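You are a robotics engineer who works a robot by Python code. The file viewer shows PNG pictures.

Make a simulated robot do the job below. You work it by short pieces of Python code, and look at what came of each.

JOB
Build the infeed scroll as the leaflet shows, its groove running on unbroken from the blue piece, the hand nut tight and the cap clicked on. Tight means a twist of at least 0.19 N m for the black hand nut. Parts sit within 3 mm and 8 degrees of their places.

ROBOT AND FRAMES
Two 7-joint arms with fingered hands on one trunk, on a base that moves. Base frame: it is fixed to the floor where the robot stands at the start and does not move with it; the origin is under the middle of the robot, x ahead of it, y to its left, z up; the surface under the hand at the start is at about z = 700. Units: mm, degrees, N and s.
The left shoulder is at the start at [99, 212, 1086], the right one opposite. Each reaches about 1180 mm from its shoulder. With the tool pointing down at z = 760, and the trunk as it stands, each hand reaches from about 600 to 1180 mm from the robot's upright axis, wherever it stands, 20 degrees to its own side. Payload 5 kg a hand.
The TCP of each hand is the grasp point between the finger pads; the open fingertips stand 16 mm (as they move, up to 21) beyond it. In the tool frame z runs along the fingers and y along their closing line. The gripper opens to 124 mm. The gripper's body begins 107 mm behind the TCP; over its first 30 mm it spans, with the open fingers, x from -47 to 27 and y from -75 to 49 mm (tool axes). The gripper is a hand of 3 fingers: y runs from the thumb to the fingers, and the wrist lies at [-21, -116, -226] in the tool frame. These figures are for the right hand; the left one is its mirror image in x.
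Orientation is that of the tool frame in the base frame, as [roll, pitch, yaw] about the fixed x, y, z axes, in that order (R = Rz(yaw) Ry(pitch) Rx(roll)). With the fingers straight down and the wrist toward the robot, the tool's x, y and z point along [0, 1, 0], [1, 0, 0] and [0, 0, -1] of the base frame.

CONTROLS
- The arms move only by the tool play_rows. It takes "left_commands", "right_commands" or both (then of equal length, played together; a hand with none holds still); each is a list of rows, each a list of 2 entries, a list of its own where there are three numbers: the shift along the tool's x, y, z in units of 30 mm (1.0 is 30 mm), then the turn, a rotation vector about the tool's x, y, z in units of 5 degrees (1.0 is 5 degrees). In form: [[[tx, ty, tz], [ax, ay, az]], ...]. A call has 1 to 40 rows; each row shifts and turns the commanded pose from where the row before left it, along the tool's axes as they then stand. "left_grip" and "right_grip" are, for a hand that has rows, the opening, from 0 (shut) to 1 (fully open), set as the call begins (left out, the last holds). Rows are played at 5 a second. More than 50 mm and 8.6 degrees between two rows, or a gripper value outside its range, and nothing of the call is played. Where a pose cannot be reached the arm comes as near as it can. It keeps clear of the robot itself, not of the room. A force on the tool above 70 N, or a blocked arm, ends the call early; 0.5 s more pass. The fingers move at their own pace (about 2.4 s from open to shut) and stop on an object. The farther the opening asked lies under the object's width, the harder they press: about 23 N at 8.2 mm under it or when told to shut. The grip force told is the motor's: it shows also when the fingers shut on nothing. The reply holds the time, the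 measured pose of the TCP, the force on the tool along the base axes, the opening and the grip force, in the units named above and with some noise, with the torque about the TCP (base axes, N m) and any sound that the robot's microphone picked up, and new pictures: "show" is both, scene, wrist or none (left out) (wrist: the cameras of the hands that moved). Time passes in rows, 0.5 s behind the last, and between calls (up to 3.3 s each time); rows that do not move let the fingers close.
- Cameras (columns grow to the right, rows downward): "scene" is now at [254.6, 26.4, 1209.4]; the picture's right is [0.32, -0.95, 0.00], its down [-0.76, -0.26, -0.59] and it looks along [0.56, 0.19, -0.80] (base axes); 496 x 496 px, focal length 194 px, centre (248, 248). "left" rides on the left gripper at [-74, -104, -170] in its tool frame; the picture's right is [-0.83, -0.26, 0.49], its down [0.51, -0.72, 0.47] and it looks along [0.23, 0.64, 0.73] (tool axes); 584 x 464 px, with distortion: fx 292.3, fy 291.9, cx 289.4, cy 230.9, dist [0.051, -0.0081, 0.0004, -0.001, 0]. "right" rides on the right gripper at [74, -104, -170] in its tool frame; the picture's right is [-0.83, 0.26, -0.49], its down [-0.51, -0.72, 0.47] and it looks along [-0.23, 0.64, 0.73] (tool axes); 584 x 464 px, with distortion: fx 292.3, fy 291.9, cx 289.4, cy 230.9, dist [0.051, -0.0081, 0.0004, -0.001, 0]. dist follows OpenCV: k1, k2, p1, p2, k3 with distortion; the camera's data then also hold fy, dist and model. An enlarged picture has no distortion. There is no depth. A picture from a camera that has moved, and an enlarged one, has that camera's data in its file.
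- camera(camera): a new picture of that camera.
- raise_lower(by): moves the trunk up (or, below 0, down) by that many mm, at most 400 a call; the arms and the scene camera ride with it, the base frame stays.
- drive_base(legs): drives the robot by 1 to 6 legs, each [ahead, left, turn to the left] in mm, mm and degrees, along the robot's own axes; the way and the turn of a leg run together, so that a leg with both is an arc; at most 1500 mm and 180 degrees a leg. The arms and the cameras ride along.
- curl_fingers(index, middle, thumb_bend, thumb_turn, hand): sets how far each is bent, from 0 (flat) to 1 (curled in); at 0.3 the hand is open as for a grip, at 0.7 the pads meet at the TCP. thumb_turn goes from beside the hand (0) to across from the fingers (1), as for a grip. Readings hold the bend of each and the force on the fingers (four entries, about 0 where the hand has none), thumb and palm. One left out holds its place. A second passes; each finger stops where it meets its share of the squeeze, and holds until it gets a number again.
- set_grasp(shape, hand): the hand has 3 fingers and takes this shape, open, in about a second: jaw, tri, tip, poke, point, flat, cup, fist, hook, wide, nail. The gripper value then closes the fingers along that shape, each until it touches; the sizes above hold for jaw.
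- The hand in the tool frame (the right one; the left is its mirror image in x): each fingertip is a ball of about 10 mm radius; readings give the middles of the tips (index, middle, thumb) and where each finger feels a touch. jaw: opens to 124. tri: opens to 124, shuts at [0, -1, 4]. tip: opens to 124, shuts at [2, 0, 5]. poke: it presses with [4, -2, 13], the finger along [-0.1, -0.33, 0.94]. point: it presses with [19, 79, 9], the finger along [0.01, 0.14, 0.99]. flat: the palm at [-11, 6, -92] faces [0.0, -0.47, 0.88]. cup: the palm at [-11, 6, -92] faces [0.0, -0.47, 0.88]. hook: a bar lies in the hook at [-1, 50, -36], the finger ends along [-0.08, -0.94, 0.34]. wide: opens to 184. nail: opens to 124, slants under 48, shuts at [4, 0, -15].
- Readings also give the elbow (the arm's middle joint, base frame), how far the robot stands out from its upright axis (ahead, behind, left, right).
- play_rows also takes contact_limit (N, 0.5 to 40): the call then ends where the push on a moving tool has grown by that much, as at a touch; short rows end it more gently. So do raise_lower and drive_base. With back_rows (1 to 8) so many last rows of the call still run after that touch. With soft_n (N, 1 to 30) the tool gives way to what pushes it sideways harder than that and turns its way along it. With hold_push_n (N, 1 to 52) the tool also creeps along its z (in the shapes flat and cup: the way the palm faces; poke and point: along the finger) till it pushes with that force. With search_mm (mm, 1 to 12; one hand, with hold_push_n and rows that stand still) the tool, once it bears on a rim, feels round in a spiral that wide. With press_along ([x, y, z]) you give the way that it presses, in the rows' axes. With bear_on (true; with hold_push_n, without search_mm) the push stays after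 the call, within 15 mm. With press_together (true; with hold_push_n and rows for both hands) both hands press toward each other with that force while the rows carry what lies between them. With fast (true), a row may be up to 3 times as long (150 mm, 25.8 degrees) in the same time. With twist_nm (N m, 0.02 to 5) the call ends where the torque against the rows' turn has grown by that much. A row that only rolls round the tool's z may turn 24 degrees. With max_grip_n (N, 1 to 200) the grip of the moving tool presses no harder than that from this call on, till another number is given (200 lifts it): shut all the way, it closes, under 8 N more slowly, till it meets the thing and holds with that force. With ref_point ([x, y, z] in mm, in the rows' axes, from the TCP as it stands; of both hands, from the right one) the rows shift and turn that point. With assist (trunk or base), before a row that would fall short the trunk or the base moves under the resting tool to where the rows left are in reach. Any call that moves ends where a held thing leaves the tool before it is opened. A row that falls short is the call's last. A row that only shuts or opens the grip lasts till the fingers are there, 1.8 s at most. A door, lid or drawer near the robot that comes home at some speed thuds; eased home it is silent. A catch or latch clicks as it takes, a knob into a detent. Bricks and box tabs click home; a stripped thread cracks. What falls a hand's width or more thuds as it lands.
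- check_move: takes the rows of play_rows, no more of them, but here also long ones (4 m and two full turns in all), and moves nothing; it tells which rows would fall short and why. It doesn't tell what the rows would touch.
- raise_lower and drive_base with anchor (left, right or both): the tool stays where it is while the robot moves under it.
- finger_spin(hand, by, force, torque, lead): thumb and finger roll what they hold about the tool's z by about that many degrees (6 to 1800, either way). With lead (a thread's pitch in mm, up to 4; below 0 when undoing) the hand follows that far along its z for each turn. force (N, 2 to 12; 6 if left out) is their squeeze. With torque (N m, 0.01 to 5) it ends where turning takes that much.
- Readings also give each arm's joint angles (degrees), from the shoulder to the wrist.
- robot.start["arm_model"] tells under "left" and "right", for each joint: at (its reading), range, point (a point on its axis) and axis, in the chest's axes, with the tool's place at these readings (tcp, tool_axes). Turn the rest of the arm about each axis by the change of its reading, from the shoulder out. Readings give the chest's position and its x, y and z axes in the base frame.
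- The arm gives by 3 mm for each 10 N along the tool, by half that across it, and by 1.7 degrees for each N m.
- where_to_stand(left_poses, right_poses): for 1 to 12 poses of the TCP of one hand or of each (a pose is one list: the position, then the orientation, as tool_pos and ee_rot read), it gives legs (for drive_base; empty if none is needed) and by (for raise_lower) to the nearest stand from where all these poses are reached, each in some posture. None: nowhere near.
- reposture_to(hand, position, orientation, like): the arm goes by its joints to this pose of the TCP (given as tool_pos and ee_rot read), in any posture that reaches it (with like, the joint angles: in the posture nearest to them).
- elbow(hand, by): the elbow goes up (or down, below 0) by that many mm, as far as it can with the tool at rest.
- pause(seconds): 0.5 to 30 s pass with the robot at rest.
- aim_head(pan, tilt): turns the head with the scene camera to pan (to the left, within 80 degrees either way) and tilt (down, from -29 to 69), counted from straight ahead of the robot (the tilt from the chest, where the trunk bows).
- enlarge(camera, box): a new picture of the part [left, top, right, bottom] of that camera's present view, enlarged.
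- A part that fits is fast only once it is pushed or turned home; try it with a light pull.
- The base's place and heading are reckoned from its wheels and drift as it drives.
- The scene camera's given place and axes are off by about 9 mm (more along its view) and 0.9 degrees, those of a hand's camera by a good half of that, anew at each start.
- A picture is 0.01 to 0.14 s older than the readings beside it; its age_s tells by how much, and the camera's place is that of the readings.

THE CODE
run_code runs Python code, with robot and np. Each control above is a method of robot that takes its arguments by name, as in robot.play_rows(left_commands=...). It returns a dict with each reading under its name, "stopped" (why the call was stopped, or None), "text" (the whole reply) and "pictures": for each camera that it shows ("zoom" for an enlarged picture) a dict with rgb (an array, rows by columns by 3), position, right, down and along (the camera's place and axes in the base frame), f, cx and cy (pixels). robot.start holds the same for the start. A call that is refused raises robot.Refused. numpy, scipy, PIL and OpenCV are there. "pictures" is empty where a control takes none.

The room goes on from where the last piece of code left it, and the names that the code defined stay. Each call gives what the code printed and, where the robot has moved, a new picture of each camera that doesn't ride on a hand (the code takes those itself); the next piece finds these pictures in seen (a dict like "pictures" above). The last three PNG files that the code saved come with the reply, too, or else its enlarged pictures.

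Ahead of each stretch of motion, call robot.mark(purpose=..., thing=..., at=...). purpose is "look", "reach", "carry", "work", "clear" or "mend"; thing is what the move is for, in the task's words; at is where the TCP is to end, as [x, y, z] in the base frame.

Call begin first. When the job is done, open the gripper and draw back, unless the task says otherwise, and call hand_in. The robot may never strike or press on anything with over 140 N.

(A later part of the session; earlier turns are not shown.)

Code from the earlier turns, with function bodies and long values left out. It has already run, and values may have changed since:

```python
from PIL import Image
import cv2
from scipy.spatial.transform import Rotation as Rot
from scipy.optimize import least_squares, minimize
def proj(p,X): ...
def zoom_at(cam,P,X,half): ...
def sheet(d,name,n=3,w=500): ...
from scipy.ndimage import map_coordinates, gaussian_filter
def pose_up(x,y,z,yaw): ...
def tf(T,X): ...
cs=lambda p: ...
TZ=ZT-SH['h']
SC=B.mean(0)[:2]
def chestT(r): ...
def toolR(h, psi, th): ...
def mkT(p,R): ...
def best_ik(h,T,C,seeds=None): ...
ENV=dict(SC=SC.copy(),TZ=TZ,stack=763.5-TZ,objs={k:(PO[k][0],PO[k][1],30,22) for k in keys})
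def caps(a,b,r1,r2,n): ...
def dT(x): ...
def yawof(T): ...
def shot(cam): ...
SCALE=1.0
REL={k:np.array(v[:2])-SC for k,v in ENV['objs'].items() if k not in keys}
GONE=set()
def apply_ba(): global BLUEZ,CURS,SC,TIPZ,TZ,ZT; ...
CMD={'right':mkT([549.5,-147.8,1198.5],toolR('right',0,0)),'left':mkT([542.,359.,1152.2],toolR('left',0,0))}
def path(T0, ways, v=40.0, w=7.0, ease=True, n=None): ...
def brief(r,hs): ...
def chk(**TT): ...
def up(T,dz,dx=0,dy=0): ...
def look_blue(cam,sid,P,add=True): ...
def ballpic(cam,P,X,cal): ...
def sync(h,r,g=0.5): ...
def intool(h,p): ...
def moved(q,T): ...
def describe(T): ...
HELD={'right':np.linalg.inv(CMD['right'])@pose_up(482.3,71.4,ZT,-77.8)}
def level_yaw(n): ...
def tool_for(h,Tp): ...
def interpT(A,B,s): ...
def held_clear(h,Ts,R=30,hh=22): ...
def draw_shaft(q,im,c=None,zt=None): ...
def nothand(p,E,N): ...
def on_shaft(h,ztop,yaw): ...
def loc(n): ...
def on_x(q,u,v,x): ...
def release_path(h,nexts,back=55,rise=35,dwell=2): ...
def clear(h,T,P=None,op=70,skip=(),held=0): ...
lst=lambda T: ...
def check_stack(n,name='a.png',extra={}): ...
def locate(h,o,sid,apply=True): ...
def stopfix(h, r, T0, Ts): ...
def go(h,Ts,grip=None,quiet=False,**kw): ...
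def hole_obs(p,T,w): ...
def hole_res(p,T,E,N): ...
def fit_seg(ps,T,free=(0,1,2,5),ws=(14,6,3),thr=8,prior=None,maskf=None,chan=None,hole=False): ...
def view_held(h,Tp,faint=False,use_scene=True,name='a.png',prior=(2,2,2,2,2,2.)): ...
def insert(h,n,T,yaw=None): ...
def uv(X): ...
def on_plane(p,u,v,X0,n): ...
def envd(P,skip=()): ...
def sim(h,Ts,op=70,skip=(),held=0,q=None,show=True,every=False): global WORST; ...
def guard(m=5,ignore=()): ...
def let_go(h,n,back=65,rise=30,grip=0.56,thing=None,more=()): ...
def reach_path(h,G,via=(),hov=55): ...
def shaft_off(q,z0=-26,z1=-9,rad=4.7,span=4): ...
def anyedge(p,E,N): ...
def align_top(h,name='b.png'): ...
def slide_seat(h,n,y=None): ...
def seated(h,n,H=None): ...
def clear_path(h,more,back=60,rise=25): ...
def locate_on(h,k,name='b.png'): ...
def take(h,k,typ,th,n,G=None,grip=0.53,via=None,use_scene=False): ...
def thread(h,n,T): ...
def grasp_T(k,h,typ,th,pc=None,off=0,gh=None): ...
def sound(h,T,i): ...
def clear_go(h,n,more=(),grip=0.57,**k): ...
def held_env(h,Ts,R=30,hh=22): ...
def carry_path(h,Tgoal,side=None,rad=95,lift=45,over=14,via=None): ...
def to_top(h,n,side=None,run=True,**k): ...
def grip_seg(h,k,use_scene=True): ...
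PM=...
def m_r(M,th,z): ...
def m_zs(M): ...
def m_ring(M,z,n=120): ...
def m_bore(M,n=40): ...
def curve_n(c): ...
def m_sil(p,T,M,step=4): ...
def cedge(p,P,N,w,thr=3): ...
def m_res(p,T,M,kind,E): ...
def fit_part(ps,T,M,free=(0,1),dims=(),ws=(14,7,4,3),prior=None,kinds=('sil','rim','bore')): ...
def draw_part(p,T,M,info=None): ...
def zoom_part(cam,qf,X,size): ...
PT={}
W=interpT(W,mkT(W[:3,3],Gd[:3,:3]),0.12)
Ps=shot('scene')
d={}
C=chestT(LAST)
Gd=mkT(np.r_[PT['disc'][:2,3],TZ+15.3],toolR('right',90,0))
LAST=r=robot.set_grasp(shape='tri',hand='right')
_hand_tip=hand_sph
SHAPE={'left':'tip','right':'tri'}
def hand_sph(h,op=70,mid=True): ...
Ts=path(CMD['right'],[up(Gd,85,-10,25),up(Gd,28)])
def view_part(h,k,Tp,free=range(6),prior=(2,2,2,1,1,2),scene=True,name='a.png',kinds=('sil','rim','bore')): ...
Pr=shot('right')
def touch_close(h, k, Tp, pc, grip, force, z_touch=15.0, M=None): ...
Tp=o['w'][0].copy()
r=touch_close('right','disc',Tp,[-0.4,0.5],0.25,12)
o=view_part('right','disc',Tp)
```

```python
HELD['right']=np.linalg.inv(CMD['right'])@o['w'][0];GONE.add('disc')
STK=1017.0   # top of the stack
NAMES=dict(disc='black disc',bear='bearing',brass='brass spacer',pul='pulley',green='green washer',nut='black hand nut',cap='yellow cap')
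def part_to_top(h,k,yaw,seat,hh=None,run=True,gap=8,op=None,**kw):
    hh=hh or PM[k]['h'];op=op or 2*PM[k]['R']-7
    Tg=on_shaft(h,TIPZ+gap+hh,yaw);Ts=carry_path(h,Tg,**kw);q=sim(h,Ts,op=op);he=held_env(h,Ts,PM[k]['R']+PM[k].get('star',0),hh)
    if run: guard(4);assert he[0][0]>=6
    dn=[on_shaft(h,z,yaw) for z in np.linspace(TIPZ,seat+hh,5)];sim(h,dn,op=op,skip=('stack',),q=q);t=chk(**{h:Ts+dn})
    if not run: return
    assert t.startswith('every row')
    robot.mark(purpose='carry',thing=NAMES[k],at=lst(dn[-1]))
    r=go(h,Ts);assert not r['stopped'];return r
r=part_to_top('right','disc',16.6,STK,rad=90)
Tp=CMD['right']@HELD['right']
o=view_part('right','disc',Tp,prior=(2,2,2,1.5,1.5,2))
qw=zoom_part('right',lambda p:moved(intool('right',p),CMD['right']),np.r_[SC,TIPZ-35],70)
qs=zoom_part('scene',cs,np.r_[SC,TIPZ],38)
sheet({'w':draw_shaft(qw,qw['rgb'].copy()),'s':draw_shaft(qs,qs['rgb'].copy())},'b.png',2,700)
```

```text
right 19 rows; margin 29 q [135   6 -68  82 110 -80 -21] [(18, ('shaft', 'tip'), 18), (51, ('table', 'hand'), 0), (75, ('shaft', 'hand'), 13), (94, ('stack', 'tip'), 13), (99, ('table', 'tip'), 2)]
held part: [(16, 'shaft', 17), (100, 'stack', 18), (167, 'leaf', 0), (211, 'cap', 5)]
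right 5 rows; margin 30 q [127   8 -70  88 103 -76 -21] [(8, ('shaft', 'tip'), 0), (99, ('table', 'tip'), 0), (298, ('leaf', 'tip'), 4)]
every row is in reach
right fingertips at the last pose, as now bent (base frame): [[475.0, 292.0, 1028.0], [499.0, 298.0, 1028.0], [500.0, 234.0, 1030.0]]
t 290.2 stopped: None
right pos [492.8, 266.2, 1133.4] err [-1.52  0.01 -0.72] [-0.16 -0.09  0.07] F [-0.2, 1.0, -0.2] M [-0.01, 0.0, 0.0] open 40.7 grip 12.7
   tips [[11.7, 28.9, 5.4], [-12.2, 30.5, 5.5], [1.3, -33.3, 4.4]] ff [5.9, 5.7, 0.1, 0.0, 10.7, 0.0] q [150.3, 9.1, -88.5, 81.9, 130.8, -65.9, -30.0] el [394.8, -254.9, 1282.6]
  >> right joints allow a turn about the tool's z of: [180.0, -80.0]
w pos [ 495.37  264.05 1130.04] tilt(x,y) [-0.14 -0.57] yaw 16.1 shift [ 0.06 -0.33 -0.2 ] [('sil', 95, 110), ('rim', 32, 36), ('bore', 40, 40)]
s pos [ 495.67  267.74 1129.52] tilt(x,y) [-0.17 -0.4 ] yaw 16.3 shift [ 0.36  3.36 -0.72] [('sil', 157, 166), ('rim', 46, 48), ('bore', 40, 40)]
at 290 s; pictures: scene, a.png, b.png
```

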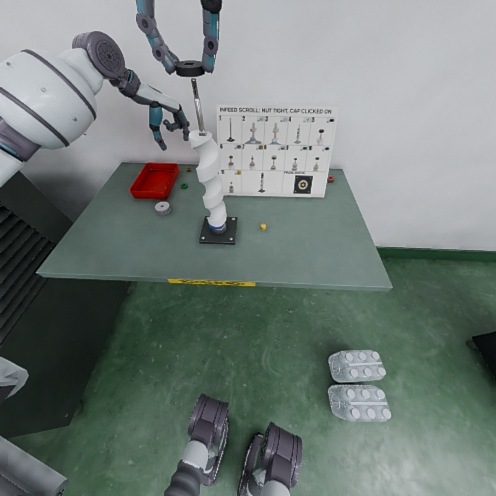

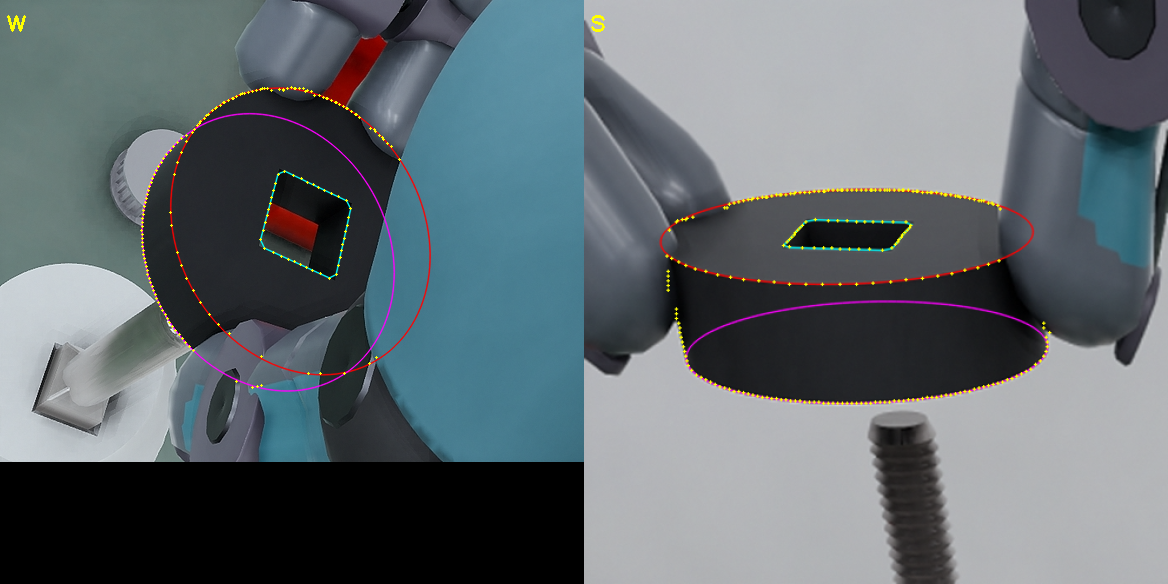

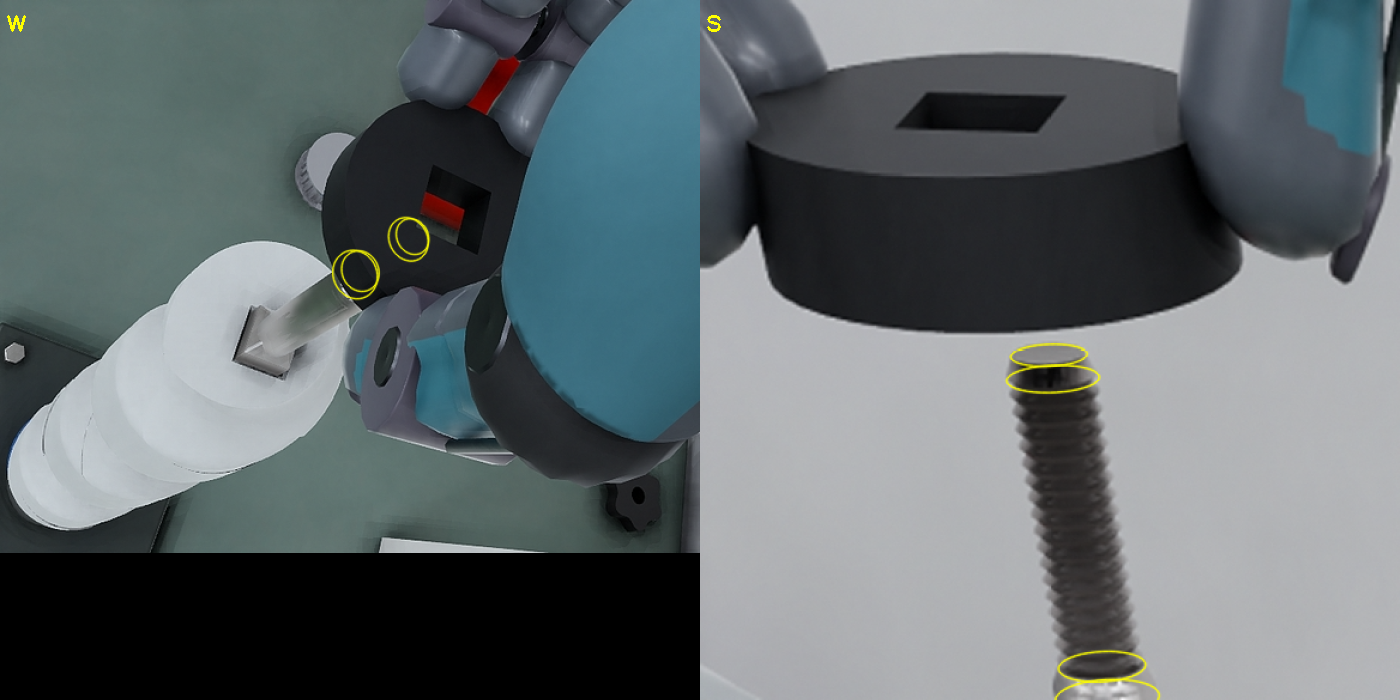

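```python
def solve_off(h,o,zr=(-70,-46),rad=6.0):
    Tw,Ts_=o['w'][0],o['s'][0]
    qs=zoom_part('scene',cs,np.r_[SC,TIPZ-8],30);n1,a1,w1,g1=shaft_off(qs,-24,-6)
    qw=zoom_part(h,lambda p:moved(intool(h,p),CMD[h]),np.r_[SC,TIPZ+np.mean(zr)],40);n2,a2,w2,g2=shaft_off(qw,zr[0],zr[1],rad,5)
    b=[(Ts_[:2,3]-SC)@n1[:2]-a1,(Tw[:2,3]-SC)@n2[:2]-a2]
    A=np.array([n1[:2]/.15,n2[:2]/.25,[.4,0],[0,.4]]);e=np.linalg.lstsq(A,np.r_[b[0]/.15,b[1]/.25,(Ts_[:2,3]-SC)*.4],rcond=None)[0]
    print('scene: shaft %.2f w %.1f  lateral %.2f | wrist: shaft %.2f w %.1f lateral %.2f'%(a1,w1,b[0],a2,w2,b[1]),'-> offset',e,'scene alone',Ts_[:2,3]-SC)
    im=qw['rgb'].copy()
    for sg in (-1,1): cv2.polylines(im,[np.round(proj(qw,np.r_[SC,0]+n2*(a2+sg*w2/2)+np.outer(TIPZ+np.array(zr),[0,0,1]))).astype(np.int32)],False,(255,0,0),1)
    sheet({'w':im,'s':draw_shaft(qs,qs['rgb'].copy())},'b.png',2,584)
    T=interpT(Tw,Ts_,.5);vs=Ts_[:3,3]-qs['position'];vs/=np.linalg.norm(vs);T[:3,3]=np.r_[SC+e,Ts_[2,3]+((SC+e-Ts_[:2,3])@vs[:2])*vs[2]]
    print('used',describe(T));return T
T=solve_off('right',o)
```

```text
scene: shaft 0.05 w 8.7  lateral 2.64 | wrist: shaft -2.35 w 11.9 lateral 2.17 -> offset [-1.42  2.24] scene alone [0.36 3.36]
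used pos [ 493.9   266.62 1129.89] tilt(x,y) [-0.16 -0.49] yaw 16.2
at 290 s; pictures: b.png
```

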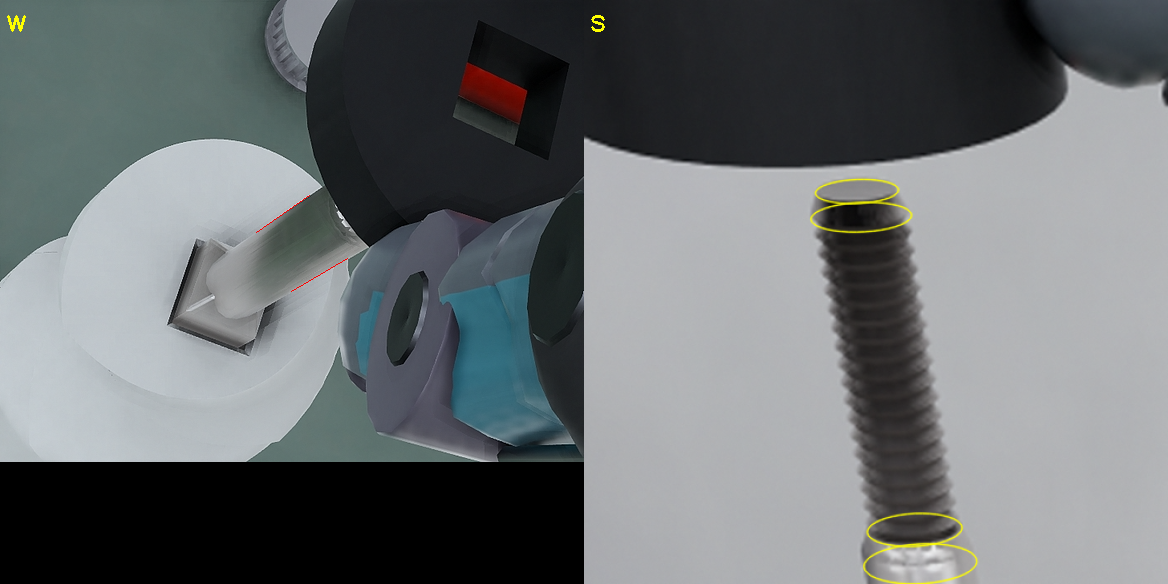

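```python
def lower_part(h,k,T,yaw,seat,hh=None,lim=4):
    hh=hh or PM[k]['h'];HELD[h]=np.linalg.inv(CMD[h])@T
    zs=[z for z in (TIPZ+5,TIPZ+1,TIPZ-25,TIPZ-55,TIPZ-80) if z>seat+4]+[seat+2,seat-4]
    r=go(h,[on_shaft(h,z+hh,yaw) for z in zs],contact_limit=lim)
    print('bottom at',(CMD[h]@HELD[h])[2,3]-hh,'wanted',seat)
    return r
r=lower_part('right','disc',T,16.6,STK)
qs=zoom_part('scene',cs,np.r_[SC,STK+35],75);qw=zoom_part('right',lambda p:moved(intool('right',p),CMD['right']),np.r_[SC,STK+20],65)
sheet({'w':qw,'s':qs},'a.png',2,700)
```

```text
t 295.3 stopped: stopped in row 7 (right hand): the force on the tool changed by as much as was asked; the commanded pose now lies on the row's line, as far along as the tool got
right pos [495.3, 264.4, 1033.7] err [-0.45  0.41  4.47] [-0.25  0.04 -0.29] F [0.9, 0.3, 0.6] M [-0.03, 0.02, 0.02] open 40.7 grip 11.9
   tips [[11.7, 28.9, 5.4], [-12.2, 30.5, 5.5], [0.3, -33.5, 4.2]] ff [5.8, 6.1, 0.0, 0.1, 11.1, 0.1] q [145.0, 10.5, -93.3, 87.8, 126.4, -58.8, -30.1] el [409.0, -264.6, 1240.8]
  >> right joints allow a turn about the tool's z of: [210.0, -130.0]
  >> stopped in row 7 (right hand): the force on the tool changed by as much as was asked; the commanded pose now lies on the row's line, as far along as the tool got
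bottom at 1017.4734953566685 wanted 1017.0
at 295 s; pictures: scene, a.png
```

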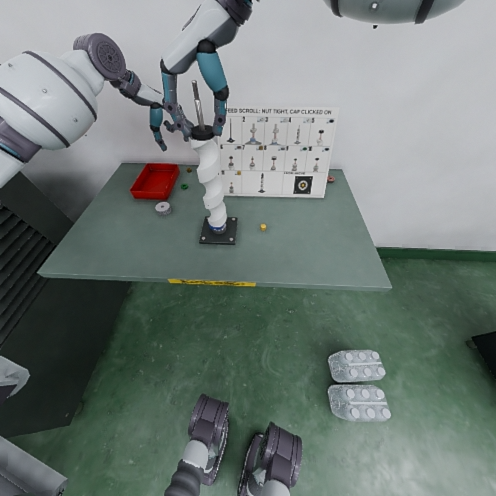

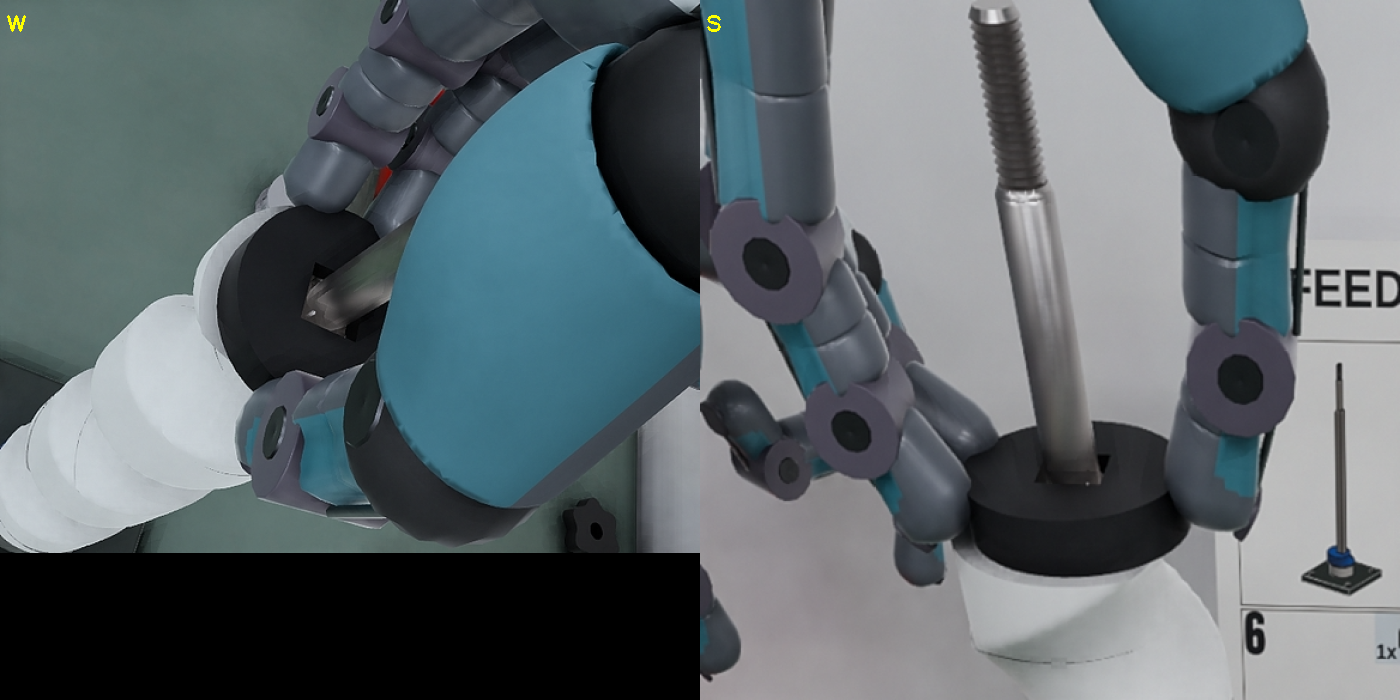

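```python
STK+=12;ENV['stack']=STK-TZ
def leave(h,thing,grip,op,more=(),rise=30,out=55,sgn=-1,wait=2):
    T0=CMD[h];x=T0[:3,0]*(sgn if h=='right' else -sgn)
    Ts=[T0]*wait+path(T0,[up(T0,12),up(T0,rise,*(x[:2]*out))]+list(more));sim(h,Ts,op=op,skip=('stack',));guard(4);assert chk(**{h:Ts}).startswith('every')
    robot.mark(purpose='clear',thing=thing,at=lst(Ts[-1]))
    r=go(h,Ts,grip);assert not r['stopped'];sync(h,r,0.4);return r
leave('right','black disc',0.52,64)
def check_top(k,z,name='c.png'):
    M=PM[k];T0=pose_up(SC[0],SC[1],z,16.6);q=zoom_part('scene',cs,np.r_[SC,z-8],42)
    T,_,i=fit_part([q],T0,M,free=range(6),prior=(.5,.5,3,2,2,3),kinds=('sil','rim'));print(k,'on the shaft:',describe(T),'dz %.2f'%(T[2,3]-z),i['each'])
    sheet({'seen':q['rgb'],'fit':draw_part(q,T,M)},name,2,600);return T
T=check_top('disc',STK)
Gb=mkT(np.r_[PT['bear'][:2,3],TZ+15.3],toolR('right',16.7,0))
W=interpT(CMD['right'],Gb,0.85);W[:3,3]=[850,-100,900]
Ts=path(CMD['right'],[W,up(Gb,90,-5,-8),up(Gb,28)]);sim('right',Ts+[up(Gb,14),Gb],op=52,skip=('bear',),every=True);chk(right=Ts+[Gb])
```

```text
right 6 rows; margin 26 q [136   6 -79  76 116 -73 -31] [(14, ('shaft', 'hand'), 0), (37, ('shaft', 'tip'), 4), (99, ('table', 'tip'), 0), (264, ('leaf', 'tip'), 5)]
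every row is in reach
right fingertips at the last pose, as now bent (base frame): [[530.0, 301.0, 1057.0], [553.0, 308.0, 1057.0], [555.0, 244.0, 1059.0]]
t 297.9 stopped: None
right pos [547.8, 275.2, 1063.5] err [-1.63 -0.78 -0.2 ] [-0.37  0.12 -0.19] F [0.4, 0.2, -0.4] M [0.01, 0.0, 0.01] open 63.8 grip 0.1
   tips [[11.6, 41.2, 5.4], [-12.2, 41.7, 5.1], [0.3, -43.2, 3.8]] ff [0.1, 0.1, 0.1, 0.1, 0.0, 0.0] q [144.2, 6.5, -90.8, 75.7, 128.1, -65.5, -35.8] el [413.1, -228.5, 1235.1]
  >> right joints allow a turn about the tool's z of: [190.0, -70.0]
disc on the shaft: pos [ 497.05  265.17 1028.23] tilt(x,y) [0.05 0.05] yaw 16.6 dz -0.77 [('sil', 183, 184), ('rim', 63, 64)]
0 [ 560.  261. 1057.] [142   8 -89  77 124 -66 -33] [(27, 'stack', 'tip'), (37, 'shaft', 'tip'), (99, 'table', 'tip')]
1 [ 584.  232. 1045.] [140  11 -88  78 120 -65 -29] [(38, 'stack', 'tip'), (51, 'shaft', 'hand'), (99, 'table', 'tip')]
2 [ 607.  203. 1032.] [139  14 -88  80 116 -64 -25] [(62, 'stack', 'tip'), (79, 'shaft', 'hand'), (99, 'table', 'tip')]
3 [ 631.  174. 1019.] [137  17 -87  80 112 -63 -21] [(95, 'stack', 'tip'), (99, 'table', 'tip'), (112, 'shaft', 'hand')]
4 [ 654.  145. 1007.] [136  20 -87  81 109 -63 -17] [(99, 'table', 'tip'), (130, 'stack', 'hand'), (149, 'shaft', 'hand')]
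5 [677. 115. 994.] [135  22 -87  81 105 -62 -13] [(99, 'table', 'tip'), (152, 'leaf', 'tip'), (167, 'stack', 'hand')]
6 [701.  86. 981.] [133  24 -86  80 102 -61 -10] [(99, 'table', 'tip'), (132, 'leaf', 'tip'), (206, 'stack', 'hand')]
7 [724.  57. 968.] [132  26 -86  80  98 -61  -7] [(99, 'table', 'tip'), (113, 'leaf', 'tip'), (190, 'wall', 'hand')]
8 [747.  28. 956.] [131  27 -86  78  95 -60  -3] [(94, 'leaf', 'tip'), (99, 'table', 'tip'), (175, 'wall', 'hand')]
9 [771.  -1. 943.] [130  28 -86  77  92 -60   0] [(75, 'leaf', 'tip'), (99, 'table', 'tip'), (160, 'wall', 'hand')]
10 [794. -30. 930.] [129  29 -86  75  89 -59   3] [(57, 'leaf', 'tip'), (99, 'table', 'tip'), (146, 'wall', 'hand')]
11 [817. -59. 918.] [128  30 -85  72  86 -59   6] [(41, 'leaf', 'tip'), (99, 'table', 'tip'), (132, 'wall', 'hand')]
12 [841. -88. 904.] [127  30 -85  69  83 -58   9] [(33, 'leaf', 'tip'), (99, 'table', 'tip'), (118, 'wall', 'hand')]
13 [867. -96. 878.] [125  28 -85  65  80 -57  12] [(25, 'leaf', 'tip'), (97, 'wall', 'hand'), (99, 'table', 'tip')]
14 [890. -89. 846.] [123  24 -86  59  77 -55  15] [(26, 'leaf', 'hand'), (75, 'wall', 'hand'), (99, 'table', 'tip')]
15 [912. -83. 814.] [121  21 -86  53  74 -54  18] [(30, 'leaf', 'hand'), (52, 'wall', 'hand'), (99, 'table', 'tip')]
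16 [922. -78. 777.] [119  18 -85  49  72 -51  18] [(28, 'leaf', 'hand'), (42, 'wall', 'hand'), (93, 'table', 'hand')]
17 [924. -75. 754.] [117  17 -85  47  72 -50  17] [(25, 'leaf', 'hand'), (39, 'wall', 'hand'), (70, 'table', 'hand')]
18 [925. -73. 744.] [116  17 -84  46  71 -50  17] [(24, 'leaf', 'hand'), (38, 'wall', 'hand'), (60, 'table', 'hand')]
19 [925. -73. 730.] [115  16 -84  46  70 -49  17] [(24, 'leaf', 'hand'), (38, 'wall', 'hand'), (46, 'table', 'hand')]
20 [925. -73. 716.] [114  16 -83  45  69 -48  16] [(24, 'leaf', 'hand'), (32, 'table', 'hand'), (38, 'wall', 'hand')]
right 21 rows; margin 27 q [114  16 -83  45  69 -48  16] [(23, ('leaf', 'tip'), 13), (24, ('leaf', 'hand'), 14), (27, ('stack', 'tip'), 0), (32, ('table', 'hand'), 20), (37, ('shaft', 'tip'), 0)]
every row is in reach
right fingertips at the last pose, as now bent (base frame): [[961.0, -49.0, 710.0], [969.0, -72.0, 709.0], [884.0, -85.0, 710.0]]
at 298 s; pictures: scene, c.png
```

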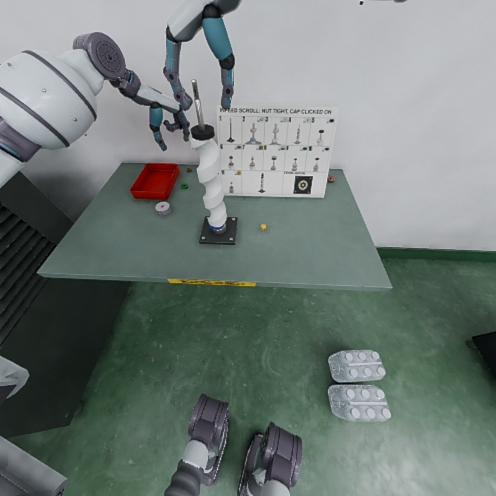

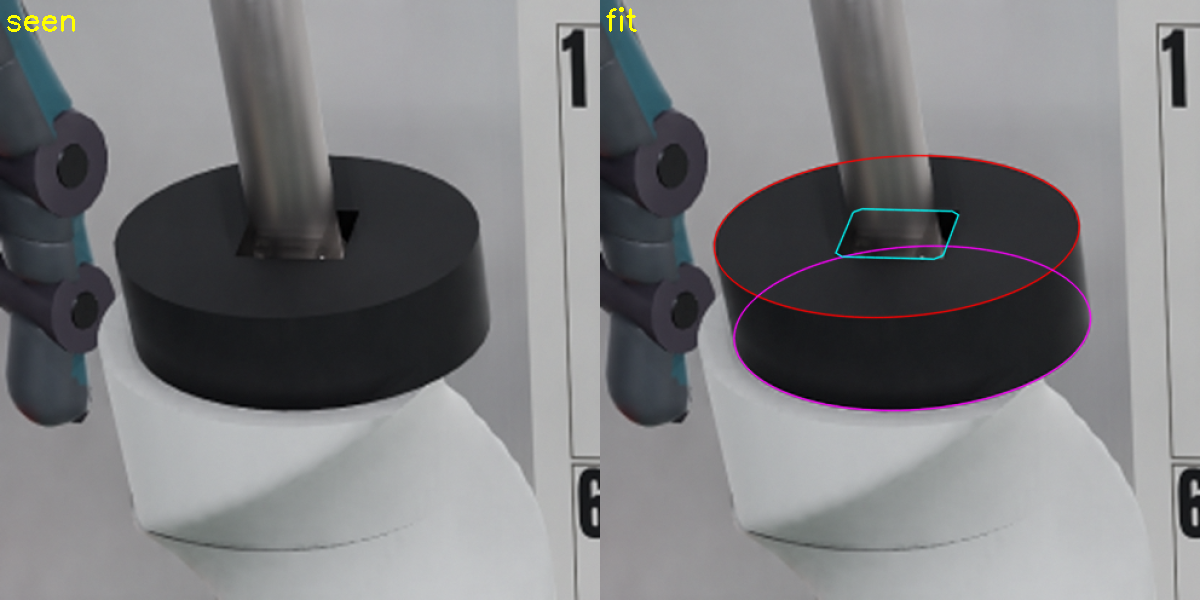

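```python
robot.mark(purpose='reach',thing='bearing',at=lst(Gb))
r=go('right',Ts,0.44);assert not r['stopped'];sync('right',r,0.3)
o=view_part('right','bear',PT['bear'],free=(0,1,2),scene=False)
```

```text
t 302.2 stopped: None
right pos [924.7, -71.7, 744.4] err [0.11 1.74 0.59] [ 0.03 -0.1   0.1 ] F [0.8, 0.4, 0.4] M [-0.01, 0.03, -0.02] open 55.1 grip 0.0
   tips [[11.7, 36.9, 4.6], [-11.9, 37.0, 4.8], [0.4, -37.3, 3.6]] ff [0.0, 0.0, 0.0, 0.1, 0.1, 0.0] q [129.7, 13.4, -121.8, 46.4, 103.3, -34.7, 18.4] el [430.1, -293.9, 1095.1]
  >> right joints allow a turn about the tool's z of: [70.0, -30.0]
w pos [924.22 -74.61 713.57] tilt(x,y) [0. 0.] yaw 0.0 shift [-0.37 -1.17  1.06] [('sil', 156, 162), ('rim', 67, 69), ('bore', 40, 40)]
at 302 s; pictures: scene, a.png
```

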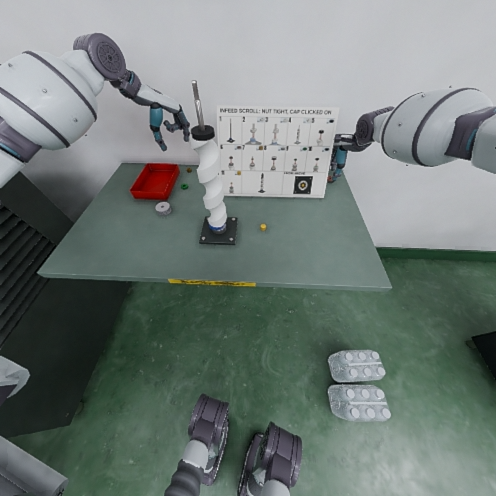

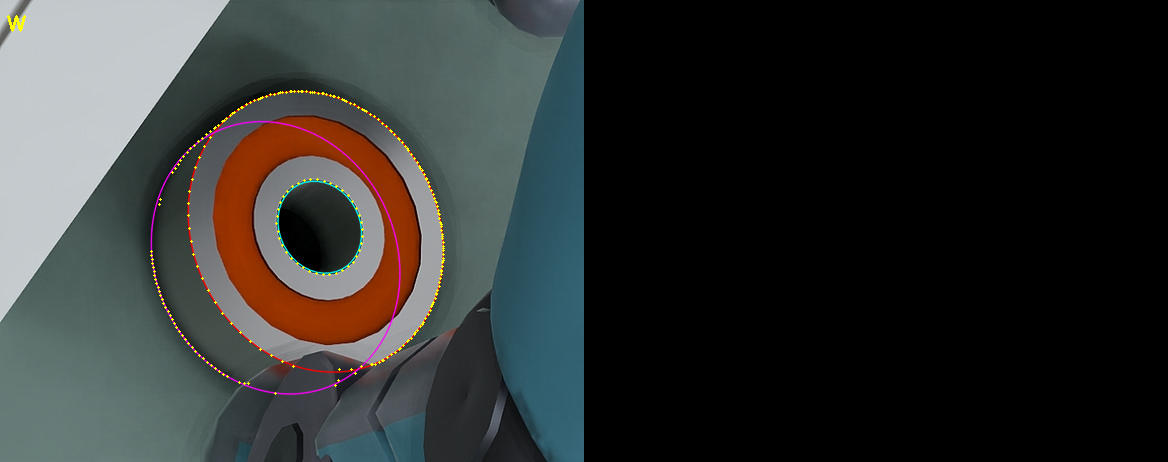

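```python
Tp=o['w'][0].copy()
r=touch_close('right','bear',Tp,[-0.3,-1.0],0.12,12)
o=view_part('right','bear',Tp,free=(0,1,2,3,4),scene=False)
HELD['right']=np.linalg.inv(CMD['right'])@o['w'][0];GONE.add('bear')
def yaw_for(h,psi):
    # the part's yaw that gives the tool this heading
    T=CMD[h];return yawof(T@HELD[h])+psi-np.degrees(np.arctan2(T[1,1],T[0,1]))
yb=yaw_for('right',100)
part_to_top('right','bear',yb,STK,run=False,rad=90,lift=50,via=(850,-105,900,0.15))
```

```text
t 304.2 stopped: stopped in row 3 (right hand): the force on the tool changed by as much as was asked; the commanded pose now lies on the row's line, as far along as the tool got
right pos [926.0, -73.4, 715.4] err [0.91 0.63 2.33] [ 0.14 -0.13  0.07] F [-0.5, 0.3, 0.0] M [0.04, -0.02, 0.0] open 55.2 grip 0.0
   tips [[11.7, 36.9, 4.6], [-11.9, 37.0, 4.8], [0.4, -37.3, 3.6]] ff [0.4, 0.0, 0.1, 0.0, 0.1, 0.0] q [127.0, 12.9, -120.6, 44.3, 102.3, -33.8, 17.4] el [429.4, -288.3, 1077.4]
  >> right joints allow a turn about the tool's z of: [70.0, -30.0]
  >> stopped in row 3 (right hand): the force on the tool changed by as much as was asked; the commanded pose now lies on the row's line, as far along as the tool got
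touch at -1.1734060200236627
t 305.6 stopped: None
right pos [926.1, -73.5, 715.7] err [1.01 0.53 0.1 ] [-0.17 -0.12 -0.03] F [0.8, 0.1, 1.0] M [0.01, 0.0, -0.02] open 27.6 grip 8.1
   tips [[13.3, 22.1, 4.5], [-12.9, 21.8, 4.2], [-0.2, -25.7, 2.8]] ff [5.8, 2.6, 0.1, 0.0, 7.4, 0.0] q [127.0, 12.9, -120.6, 44.3, 102.3, -33.9, 17.4] el [432.8, -287.7, 1078.6]
  >> right joints allow a turn about the tool's z of: [70.0, -30.0]
8.1 27.7 [-0.1, -0.4, 1.1] [[13.3, 22.1, 4.5], [-13.6, 21.7, 4.3], [-0.2, -25.7, 2.8]]
w pos [925.11 -74.22 708.82] tilt(x,y) [-0.9   0.83] yaw 0.0 shift [ 0.89  0.39 -4.76] [('sil', 79, 93), ('rim', 29, 32), ('bore', 23, 29)]
right 22 rows; margin 28 q [134   6 -66  82 108 -82 -18] [(18, ('shaft', 'tip'), 21), (25, ('leaf', 'hand'), 0), (34, ('leaf', 'tip'), 5), (40, ('wall', 'hand'), 0), (51, ('table', 'hand'), 0)]
held part: [(13, 'shaft', 21), (34, 'leaf', 0), (77, 'wall', 0), (89, 'stack', 21)]
right 5 rows; margin 29 q [127   8 -68  88 103 -78 -18] [(3, ('shaft', 'tip'), 1), (99, ('table', 'tip'), 0), (304, ('leaf', 'tip'), 4)]
every row is in reach
right fingertips at the last pose, as now bent (base frame): [[479.0, 284.0, 1044.0], [504.0, 288.0, 1044.0], [500.0, 239.0, 1046.0]]
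at 306 s; pictures: scene, a.png
```

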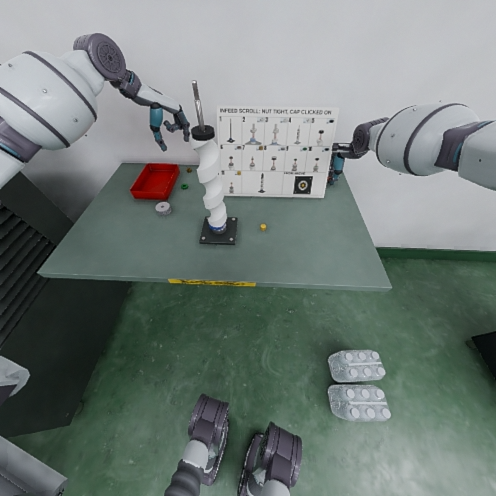

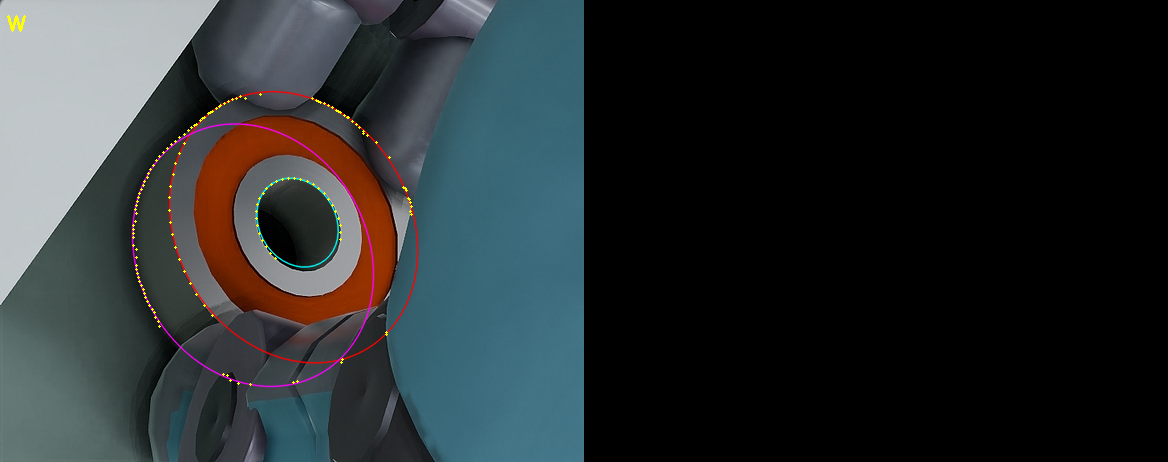

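```python
_m_res=m_res
def m_res(p,T,M,kind,E):
    if isinstance(kind,str): return _m_res(p,T,M,kind,E)
    return _m_res(p,T,dict(R=kind,h=1,b=kind),'bore',E)
def fit_part(ps,T,M,free=(0,1),dims=(),ws=(14,7,4,3),prior=None,kinds=('sil','rim','bore')):
    T=T.copy();M=dict(M);free=list(free);T00=T.copy()
    for w in ws:
        obs=[]
        for p in ps:
            for kind in tuple(kinds)+tuple(M.get('rings',())):
                if kind=='bore' and not M['b']: continue
                if kind=='sil': P,N=m_sil(p,T,M)
                else: P=proj(p,tf(T,m_ring(M,0,72) if kind=='rim' else m_bore(M) if kind=='bore' else m_bore(dict(b=kind),60)));N=curve_n(P)
                obs.append((p,kind,cedge(p,P,N,w if kind=='sil' else min(w,9))))
        sc=max(0.12,w*0.035)
        def un(x):
            d=np.zeros(6);d[free]=x[:len(free)];Mn=dict(M)
            for k,v in zip(dims,x[len(free):]): Mn[k]=M[k]+v
            return T@dT(d),Mn
        def f(x):
            Tn,Mn=un(x);r=np.concatenate([m_res(p,Tn,Mn,k,E) for p,k,E in obs])/sc;r=r/np.sqrt(1+r*r)**0.9
            if prior is not None:
                D=np.linalg.inv(T00)@Tn;r=np.r_[r,np.r_[D[:3,3],np.degrees(Rot.from_matrix(D[:3,:3]).as_rotvec())]/np.array(prior)]
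            return np.r_[r,x*1e-2]
        s=least_squares(f,np.zeros(len(free)+len(dims)),jac=lambda x:np.array([(f(x+e*.02)-f(x-e*.02))/.04 for e in np.eye(len(x))]).T,max_nfev=25)
        T,M=un(s.x)
    rs=[m_res(p,T,M,k,E) for p,k,E in obs]
    return T,M,dict(obs=obs,rs=rs,each=[(o[1],int((np.abs(x)<.2).sum()),len(x)) for o,x in zip(obs,rs)],n=int(sum((np.abs(x)<.2).sum() for x in rs)))
def coarse(q,T,M,span=4.,step=.4):
    # shift across the line of sight that puts the most outline on edges
    g=gaussian_filter(np.sqrt(q['rgb'].astype(float)/255)*255,(1.3,1.3,0));X=T[:3,3];v=X-q['position'];v/=np.linalg.norm(v);a=np.cross([0,0,1],v);a/=np.linalg.norm(a)
    b=np.cross(v,a) if abs(v[2])<.5 else np.cross([0,0,1],a)
    cur=[m_sil(q,T,M)]+[(P,curve_n(P)) for P in [proj(q,tf(T,c)) for c in [m_ring(M,0,72)]+([m_bore(M)] if M['b'] else [])+[m_bore(dict(b=x),60) for x in M.get('rings',())]]]
    P=np.vstack([c[0] for c in cur]);N=np.vstack([c[1] for c in cur]);c0_=proj(q,X)[0];best=None
    smp=lambda Q:np.stack([map_coordinates(g[...,c],Q[:,::-1].T,order=1,mode='nearest') for c in range(3)],1)
    for s1 in np.arange(-span,span+.01,step):
        for s2 in np.arange(-span,span+.01,step):
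            d=proj(q,X+s1*a+s2*b)[0]-c0_;sc=np.minimum(np.linalg.norm(smp(P+d+2*N)-smp(P+d-2*N),axis=1),25).sum()
            if best is None or sc>best[0]: best=(sc,s1*a+s2*b)
    T=T.copy();T[:3,3]+=best[1];return T
def view_part(h,k,Tp,free=range(6),prior=(2,2,2,1,1,2),scene=True,name='a.png',kinds=('sil','rim','bore'),wfree=None):
    M=PM[k];X=tf(Tp,np.array([0,0,-M['h']/2]));out={};ims={}
    for n,q in (('w',zoom_part(h,lambda p:moved(intool(h,p),CMD[h]),X,M['R']*1.45+4)),('s',zoom_part('scene',cs,X,M['R']*1.45+4) if scene else None)):
        if q is None: continue
        T,_,i=fit_part([q],coarse(q,Tp,M),M,free=wfree if (n=='w' and wfree) else free,prior=prior,kinds=kinds,ws=(6,4,3));out[n]=(T,i,q);ims[n]=draw_part(q,T,M,i)
        print(n,describe(T),'shift',T[:3,3]-Tp[:3,3],i['each'])
    sheet(ims,name,2,584);return out
PM['bear'].update(b=6.15,rings=(9.35,15.1))
T0=Tp.copy();T0[2,3]=CMD['right'][2,3]-3.2
o=view_part('right','bear',T0,free=(0,1),scene=False)
print([np.round(np.median(x),2) for x in o['w'][1]['rs']])
o2=view_part('right','bear',o['w'][0],free=(0,1,2,3,4),scene=False,name='b.png')
print((np.linalg.inv(CMD['right'])@o['w'][0])[:3,3])
```

```text
w pos [922.53 -73.84 712.4 ] tilt(x,y) [0. 0.] yaw 0.0 shift [-1.69  0.77  0.  ] [('sil', 54, 66), ('rim', 29, 33), ('bore', 40, 40), (9.35, 54, 60), (15.1, 47, 50)]
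[np.float64(-0.03), np.float64(-0.03), np.float64(0.06), np.float64(0.1), np.float64(-0.04)]
w pos [922.74 -73.85 712.11] tilt(x,y) [0.01 0.1 ] yaw -0.0 shift [ 0.21 -0.02 -0.29] [('sil', 51, 77), ('rim', 28, 34), ('bore', 40, 40), (9.35, 58, 60), (15.1, 47, 51)]
[ 0.93 -2.4   3.2 ]
at 306 s; pictures: a.png, b.png
```

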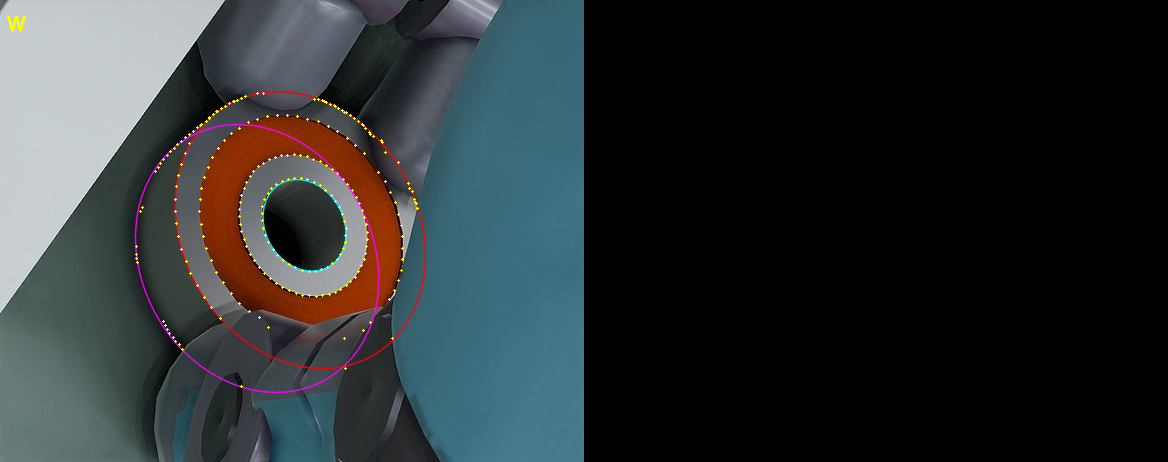

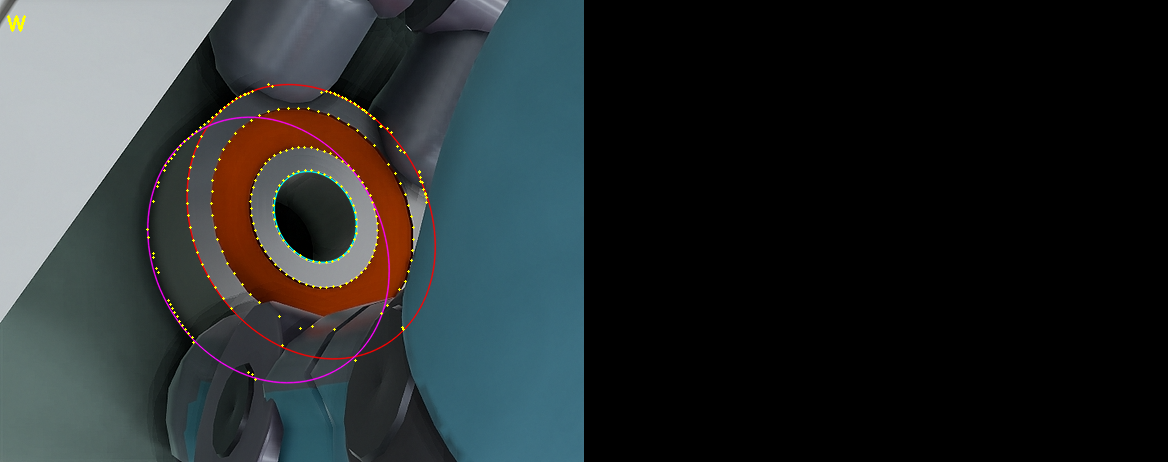

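```python
HELD['right']=np.linalg.inv(CMD['right'])@o['w'][0]
def part_to_top(h,k,yaw,seat,hh=None,run=True,gap=8,op=None,**kw):
    hh=hh or PM[k]['h'];op=op or 2*PM[k]['R']-7;T0=CMD[h].copy();pre=[up(T0,5),up(T0,14)]
    Tg=on_shaft(h,TIPZ+gap+hh,yaw);CMD[h]=pre[-1];Ts=pre+carry_path(h,Tg,**kw);CMD[h]=T0
    q=sim(h,Ts,op=op);he=held_env(h,Ts,PM[k]['R']+PM[k].get('star',0),hh)
    if run: guard(4);assert he[0][0]>=6
    dn=[on_shaft(h,z,yaw) for z in np.linspace(TIPZ,seat+hh,5)];sim(h,dn,op=op,skip=('stack',),q=q);t=chk(**{h:Ts+dn})
    if not run: return
    assert t.startswith('every row')
    robot.mark(purpose='carry',thing=NAMES[k],at=lst(dn[-1]))
    r=go(h,Ts);assert not r['stopped'];return r
yb=yaw_for('right',100)
r=part_to_top('right','bear',yb,STK,rad=90,lift=40,via=(850,-105,900,0.15))
o=view_part('right','bear',CMD['right']@HELD['right'],free=range(5),prior=(2,2,2,1.5,1.5,2))
T=solve_off('right',o)
```

```text
right 24 rows; margin 28 q [133   6 -65  83 107 -81 -18] [(14, ('shaft', 'tip'), 23), (25, ('leaf', 'hand'), 0), (33, ('leaf', 'tip'), 6), (37, ('table', 'hand'), 0), (40, ('wall', 'hand'), 0)]
held part: [(13, 'shaft', 23), (33, 'leaf', 2), (80, 'wall', 2), (89, 'stack', 23)]
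right 5 rows; margin 29 q [126   8 -68  89 101 -77 -18] [(1, ('shaft', 'tip'), 0), (99, ('table', 'tip'), 0), (302, ('leaf', 'tip'), 4)]
every row is in reach
right fingertips at the last pose, as now bent (base frame): [[479.0, 287.0, 1040.0], [505.0, 290.0, 1041.0], [500.0, 242.0, 1042.0]]
t 311.4 stopped: None
right pos [494.8, 267.0, 1134.3] err [-1.01  0.1   0.86] [ 0.01 -0.2  -0.1 ] F [0.4, 0.0, -0.1] M [0.01, 0.0, 0.0] open 26.4 grip 8.1
   tips [[12.5, 22.3, 4.9], [-12.2, 21.1, 3.8], [-0.2, -25.7, 2.8]] ff [5.3, 3.8, 0.0, 0.1, 7.2, 0.0] q [150.3, 9.7, -88.7, 83.0, 129.2, -64.3, -27.3] el [393.6, -255.1, 1283.1]
  >> right joints allow a turn about the tool's z of: [180.0, -80.0]
w pos [ 495.39  264.54 1129.53] tilt(x,y) [-0.09 -1.42] yaw 83.3 shift [ 0.08  0.16 -0.71] [('sil', 87, 92), ('rim', 25, 27), ('bore', 35, 38), (9.35, 50, 60), (15.1, 43, 45)]
s pos [ 494.85  267.68 1128.82] tilt(x,y) [ 0.65 -0.6 ] yaw 83.3 shift [-0.46  3.3  -1.43] [('sil', 130, 143), ('rim', 37, 38), ('bore', 12, 17), (9.35, 37, 40), (15.1, 45, 46)]
scene: shaft 0.10 w 8.7  lateral 2.97 | wrist: shaft -2.37 w 12.2 lateral 2.37 -> offset [-1.43  2.61] scene alone [-0.46  3.3 ]
used pos [ 493.89  266.99 1129.03] tilt(x,y) [ 0.28 -1.01] yaw 83.3
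at 311 s; pictures: scene, a.png, b.png
```

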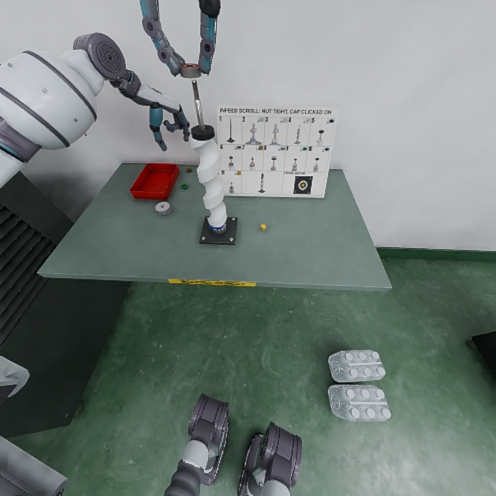

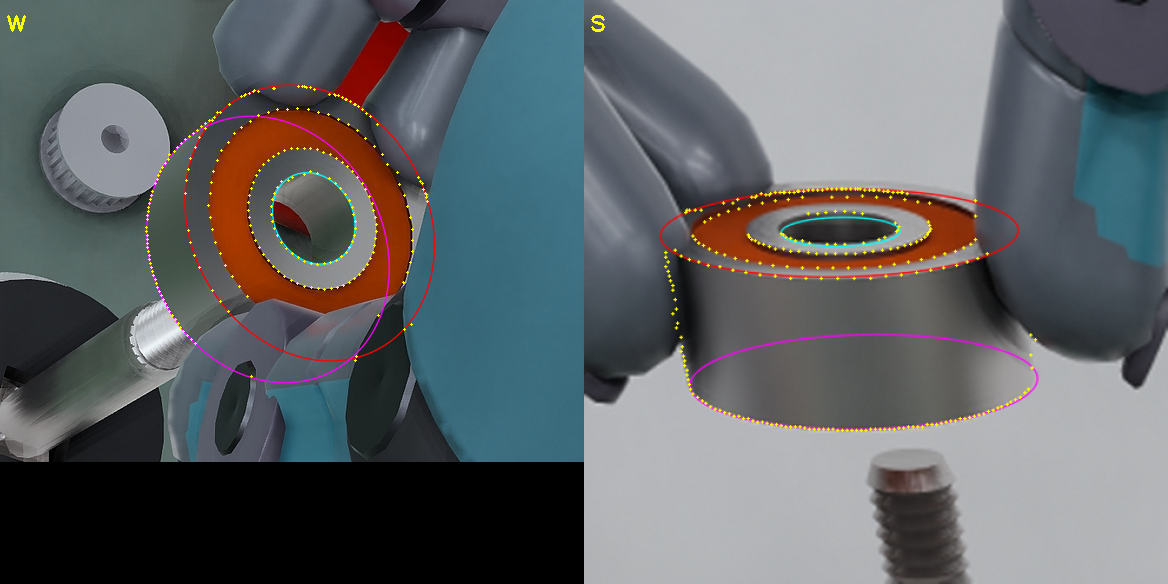

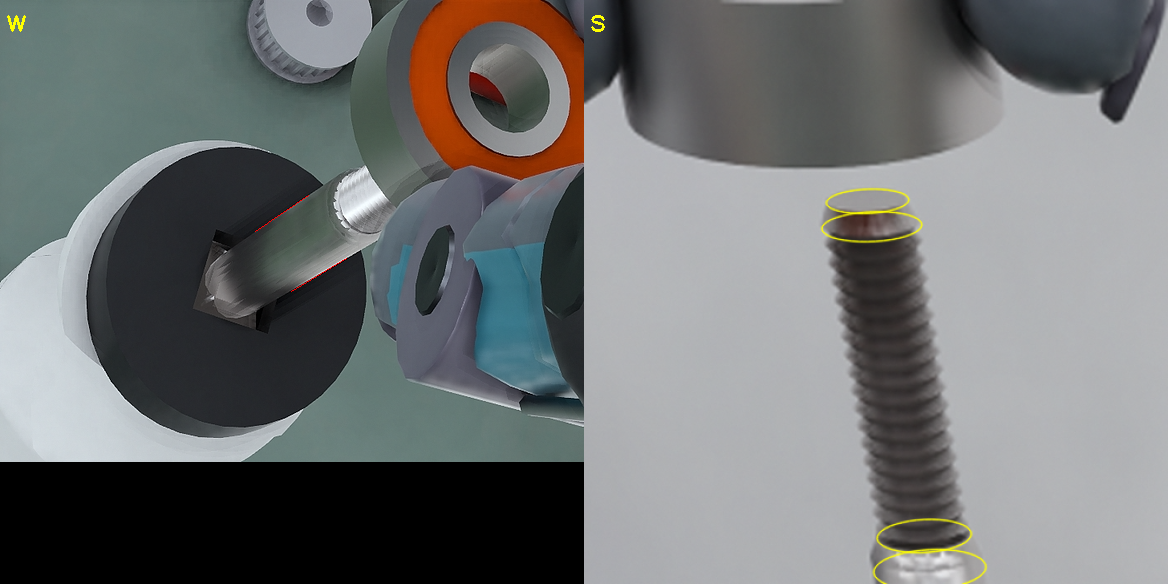

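```python
T[:3,:3]=interpT(T,o['w'][0],0.4)[:3,:3]
r=lower_part('right','bear',T,yb,STK)
qs=zoom_part('scene',cs,np.r_[SC,STK+30],65);qw=zoom_part('right',lambda p:moved(intool('right',p),CMD['right']),np.r_[SC,STK+20],55)
sheet({'w':qw,'s':qs},'a.png',2,700)
```

```text
t 315.9 stopped: stopped in row 6 (right hand): the force on the tool changed by as much as was asked; the commanded pose now lies on the row's line, as far along as the tool got
right pos [496.2, 265.2, 1045.5] err [-1.02  0.82  4.08] [ 0.24  0.07 -0.1 ] F [1.1, -0.5, 0.4] M [0.0, 0.0, -0.04] open 27.2 grip 9.8
   tips [[12.5, 22.3, 4.9], [-12.9, 20.4, 3.8], [-0.2, -25.7, 2.8]] ff [6.3, 3.6, 0.1, 0.0, 9.2, 0.0] q [146.4, 10.6, -93.2, 88.0, 125.6, -58.5, -27.1] el [406.2, -265.4, 1251.2]
  >> right joints allow a turn about the tool's z of: [200.0, -130.0]
  >> stopped in row 6 (right hand): the force on the tool changed by as much as was asked; the commanded pose now lies on the row's line, as far along as the tool got
bottom at 1029.0846477716816 wanted 1029.0
at 316 s; pictures: scene, a.png
```

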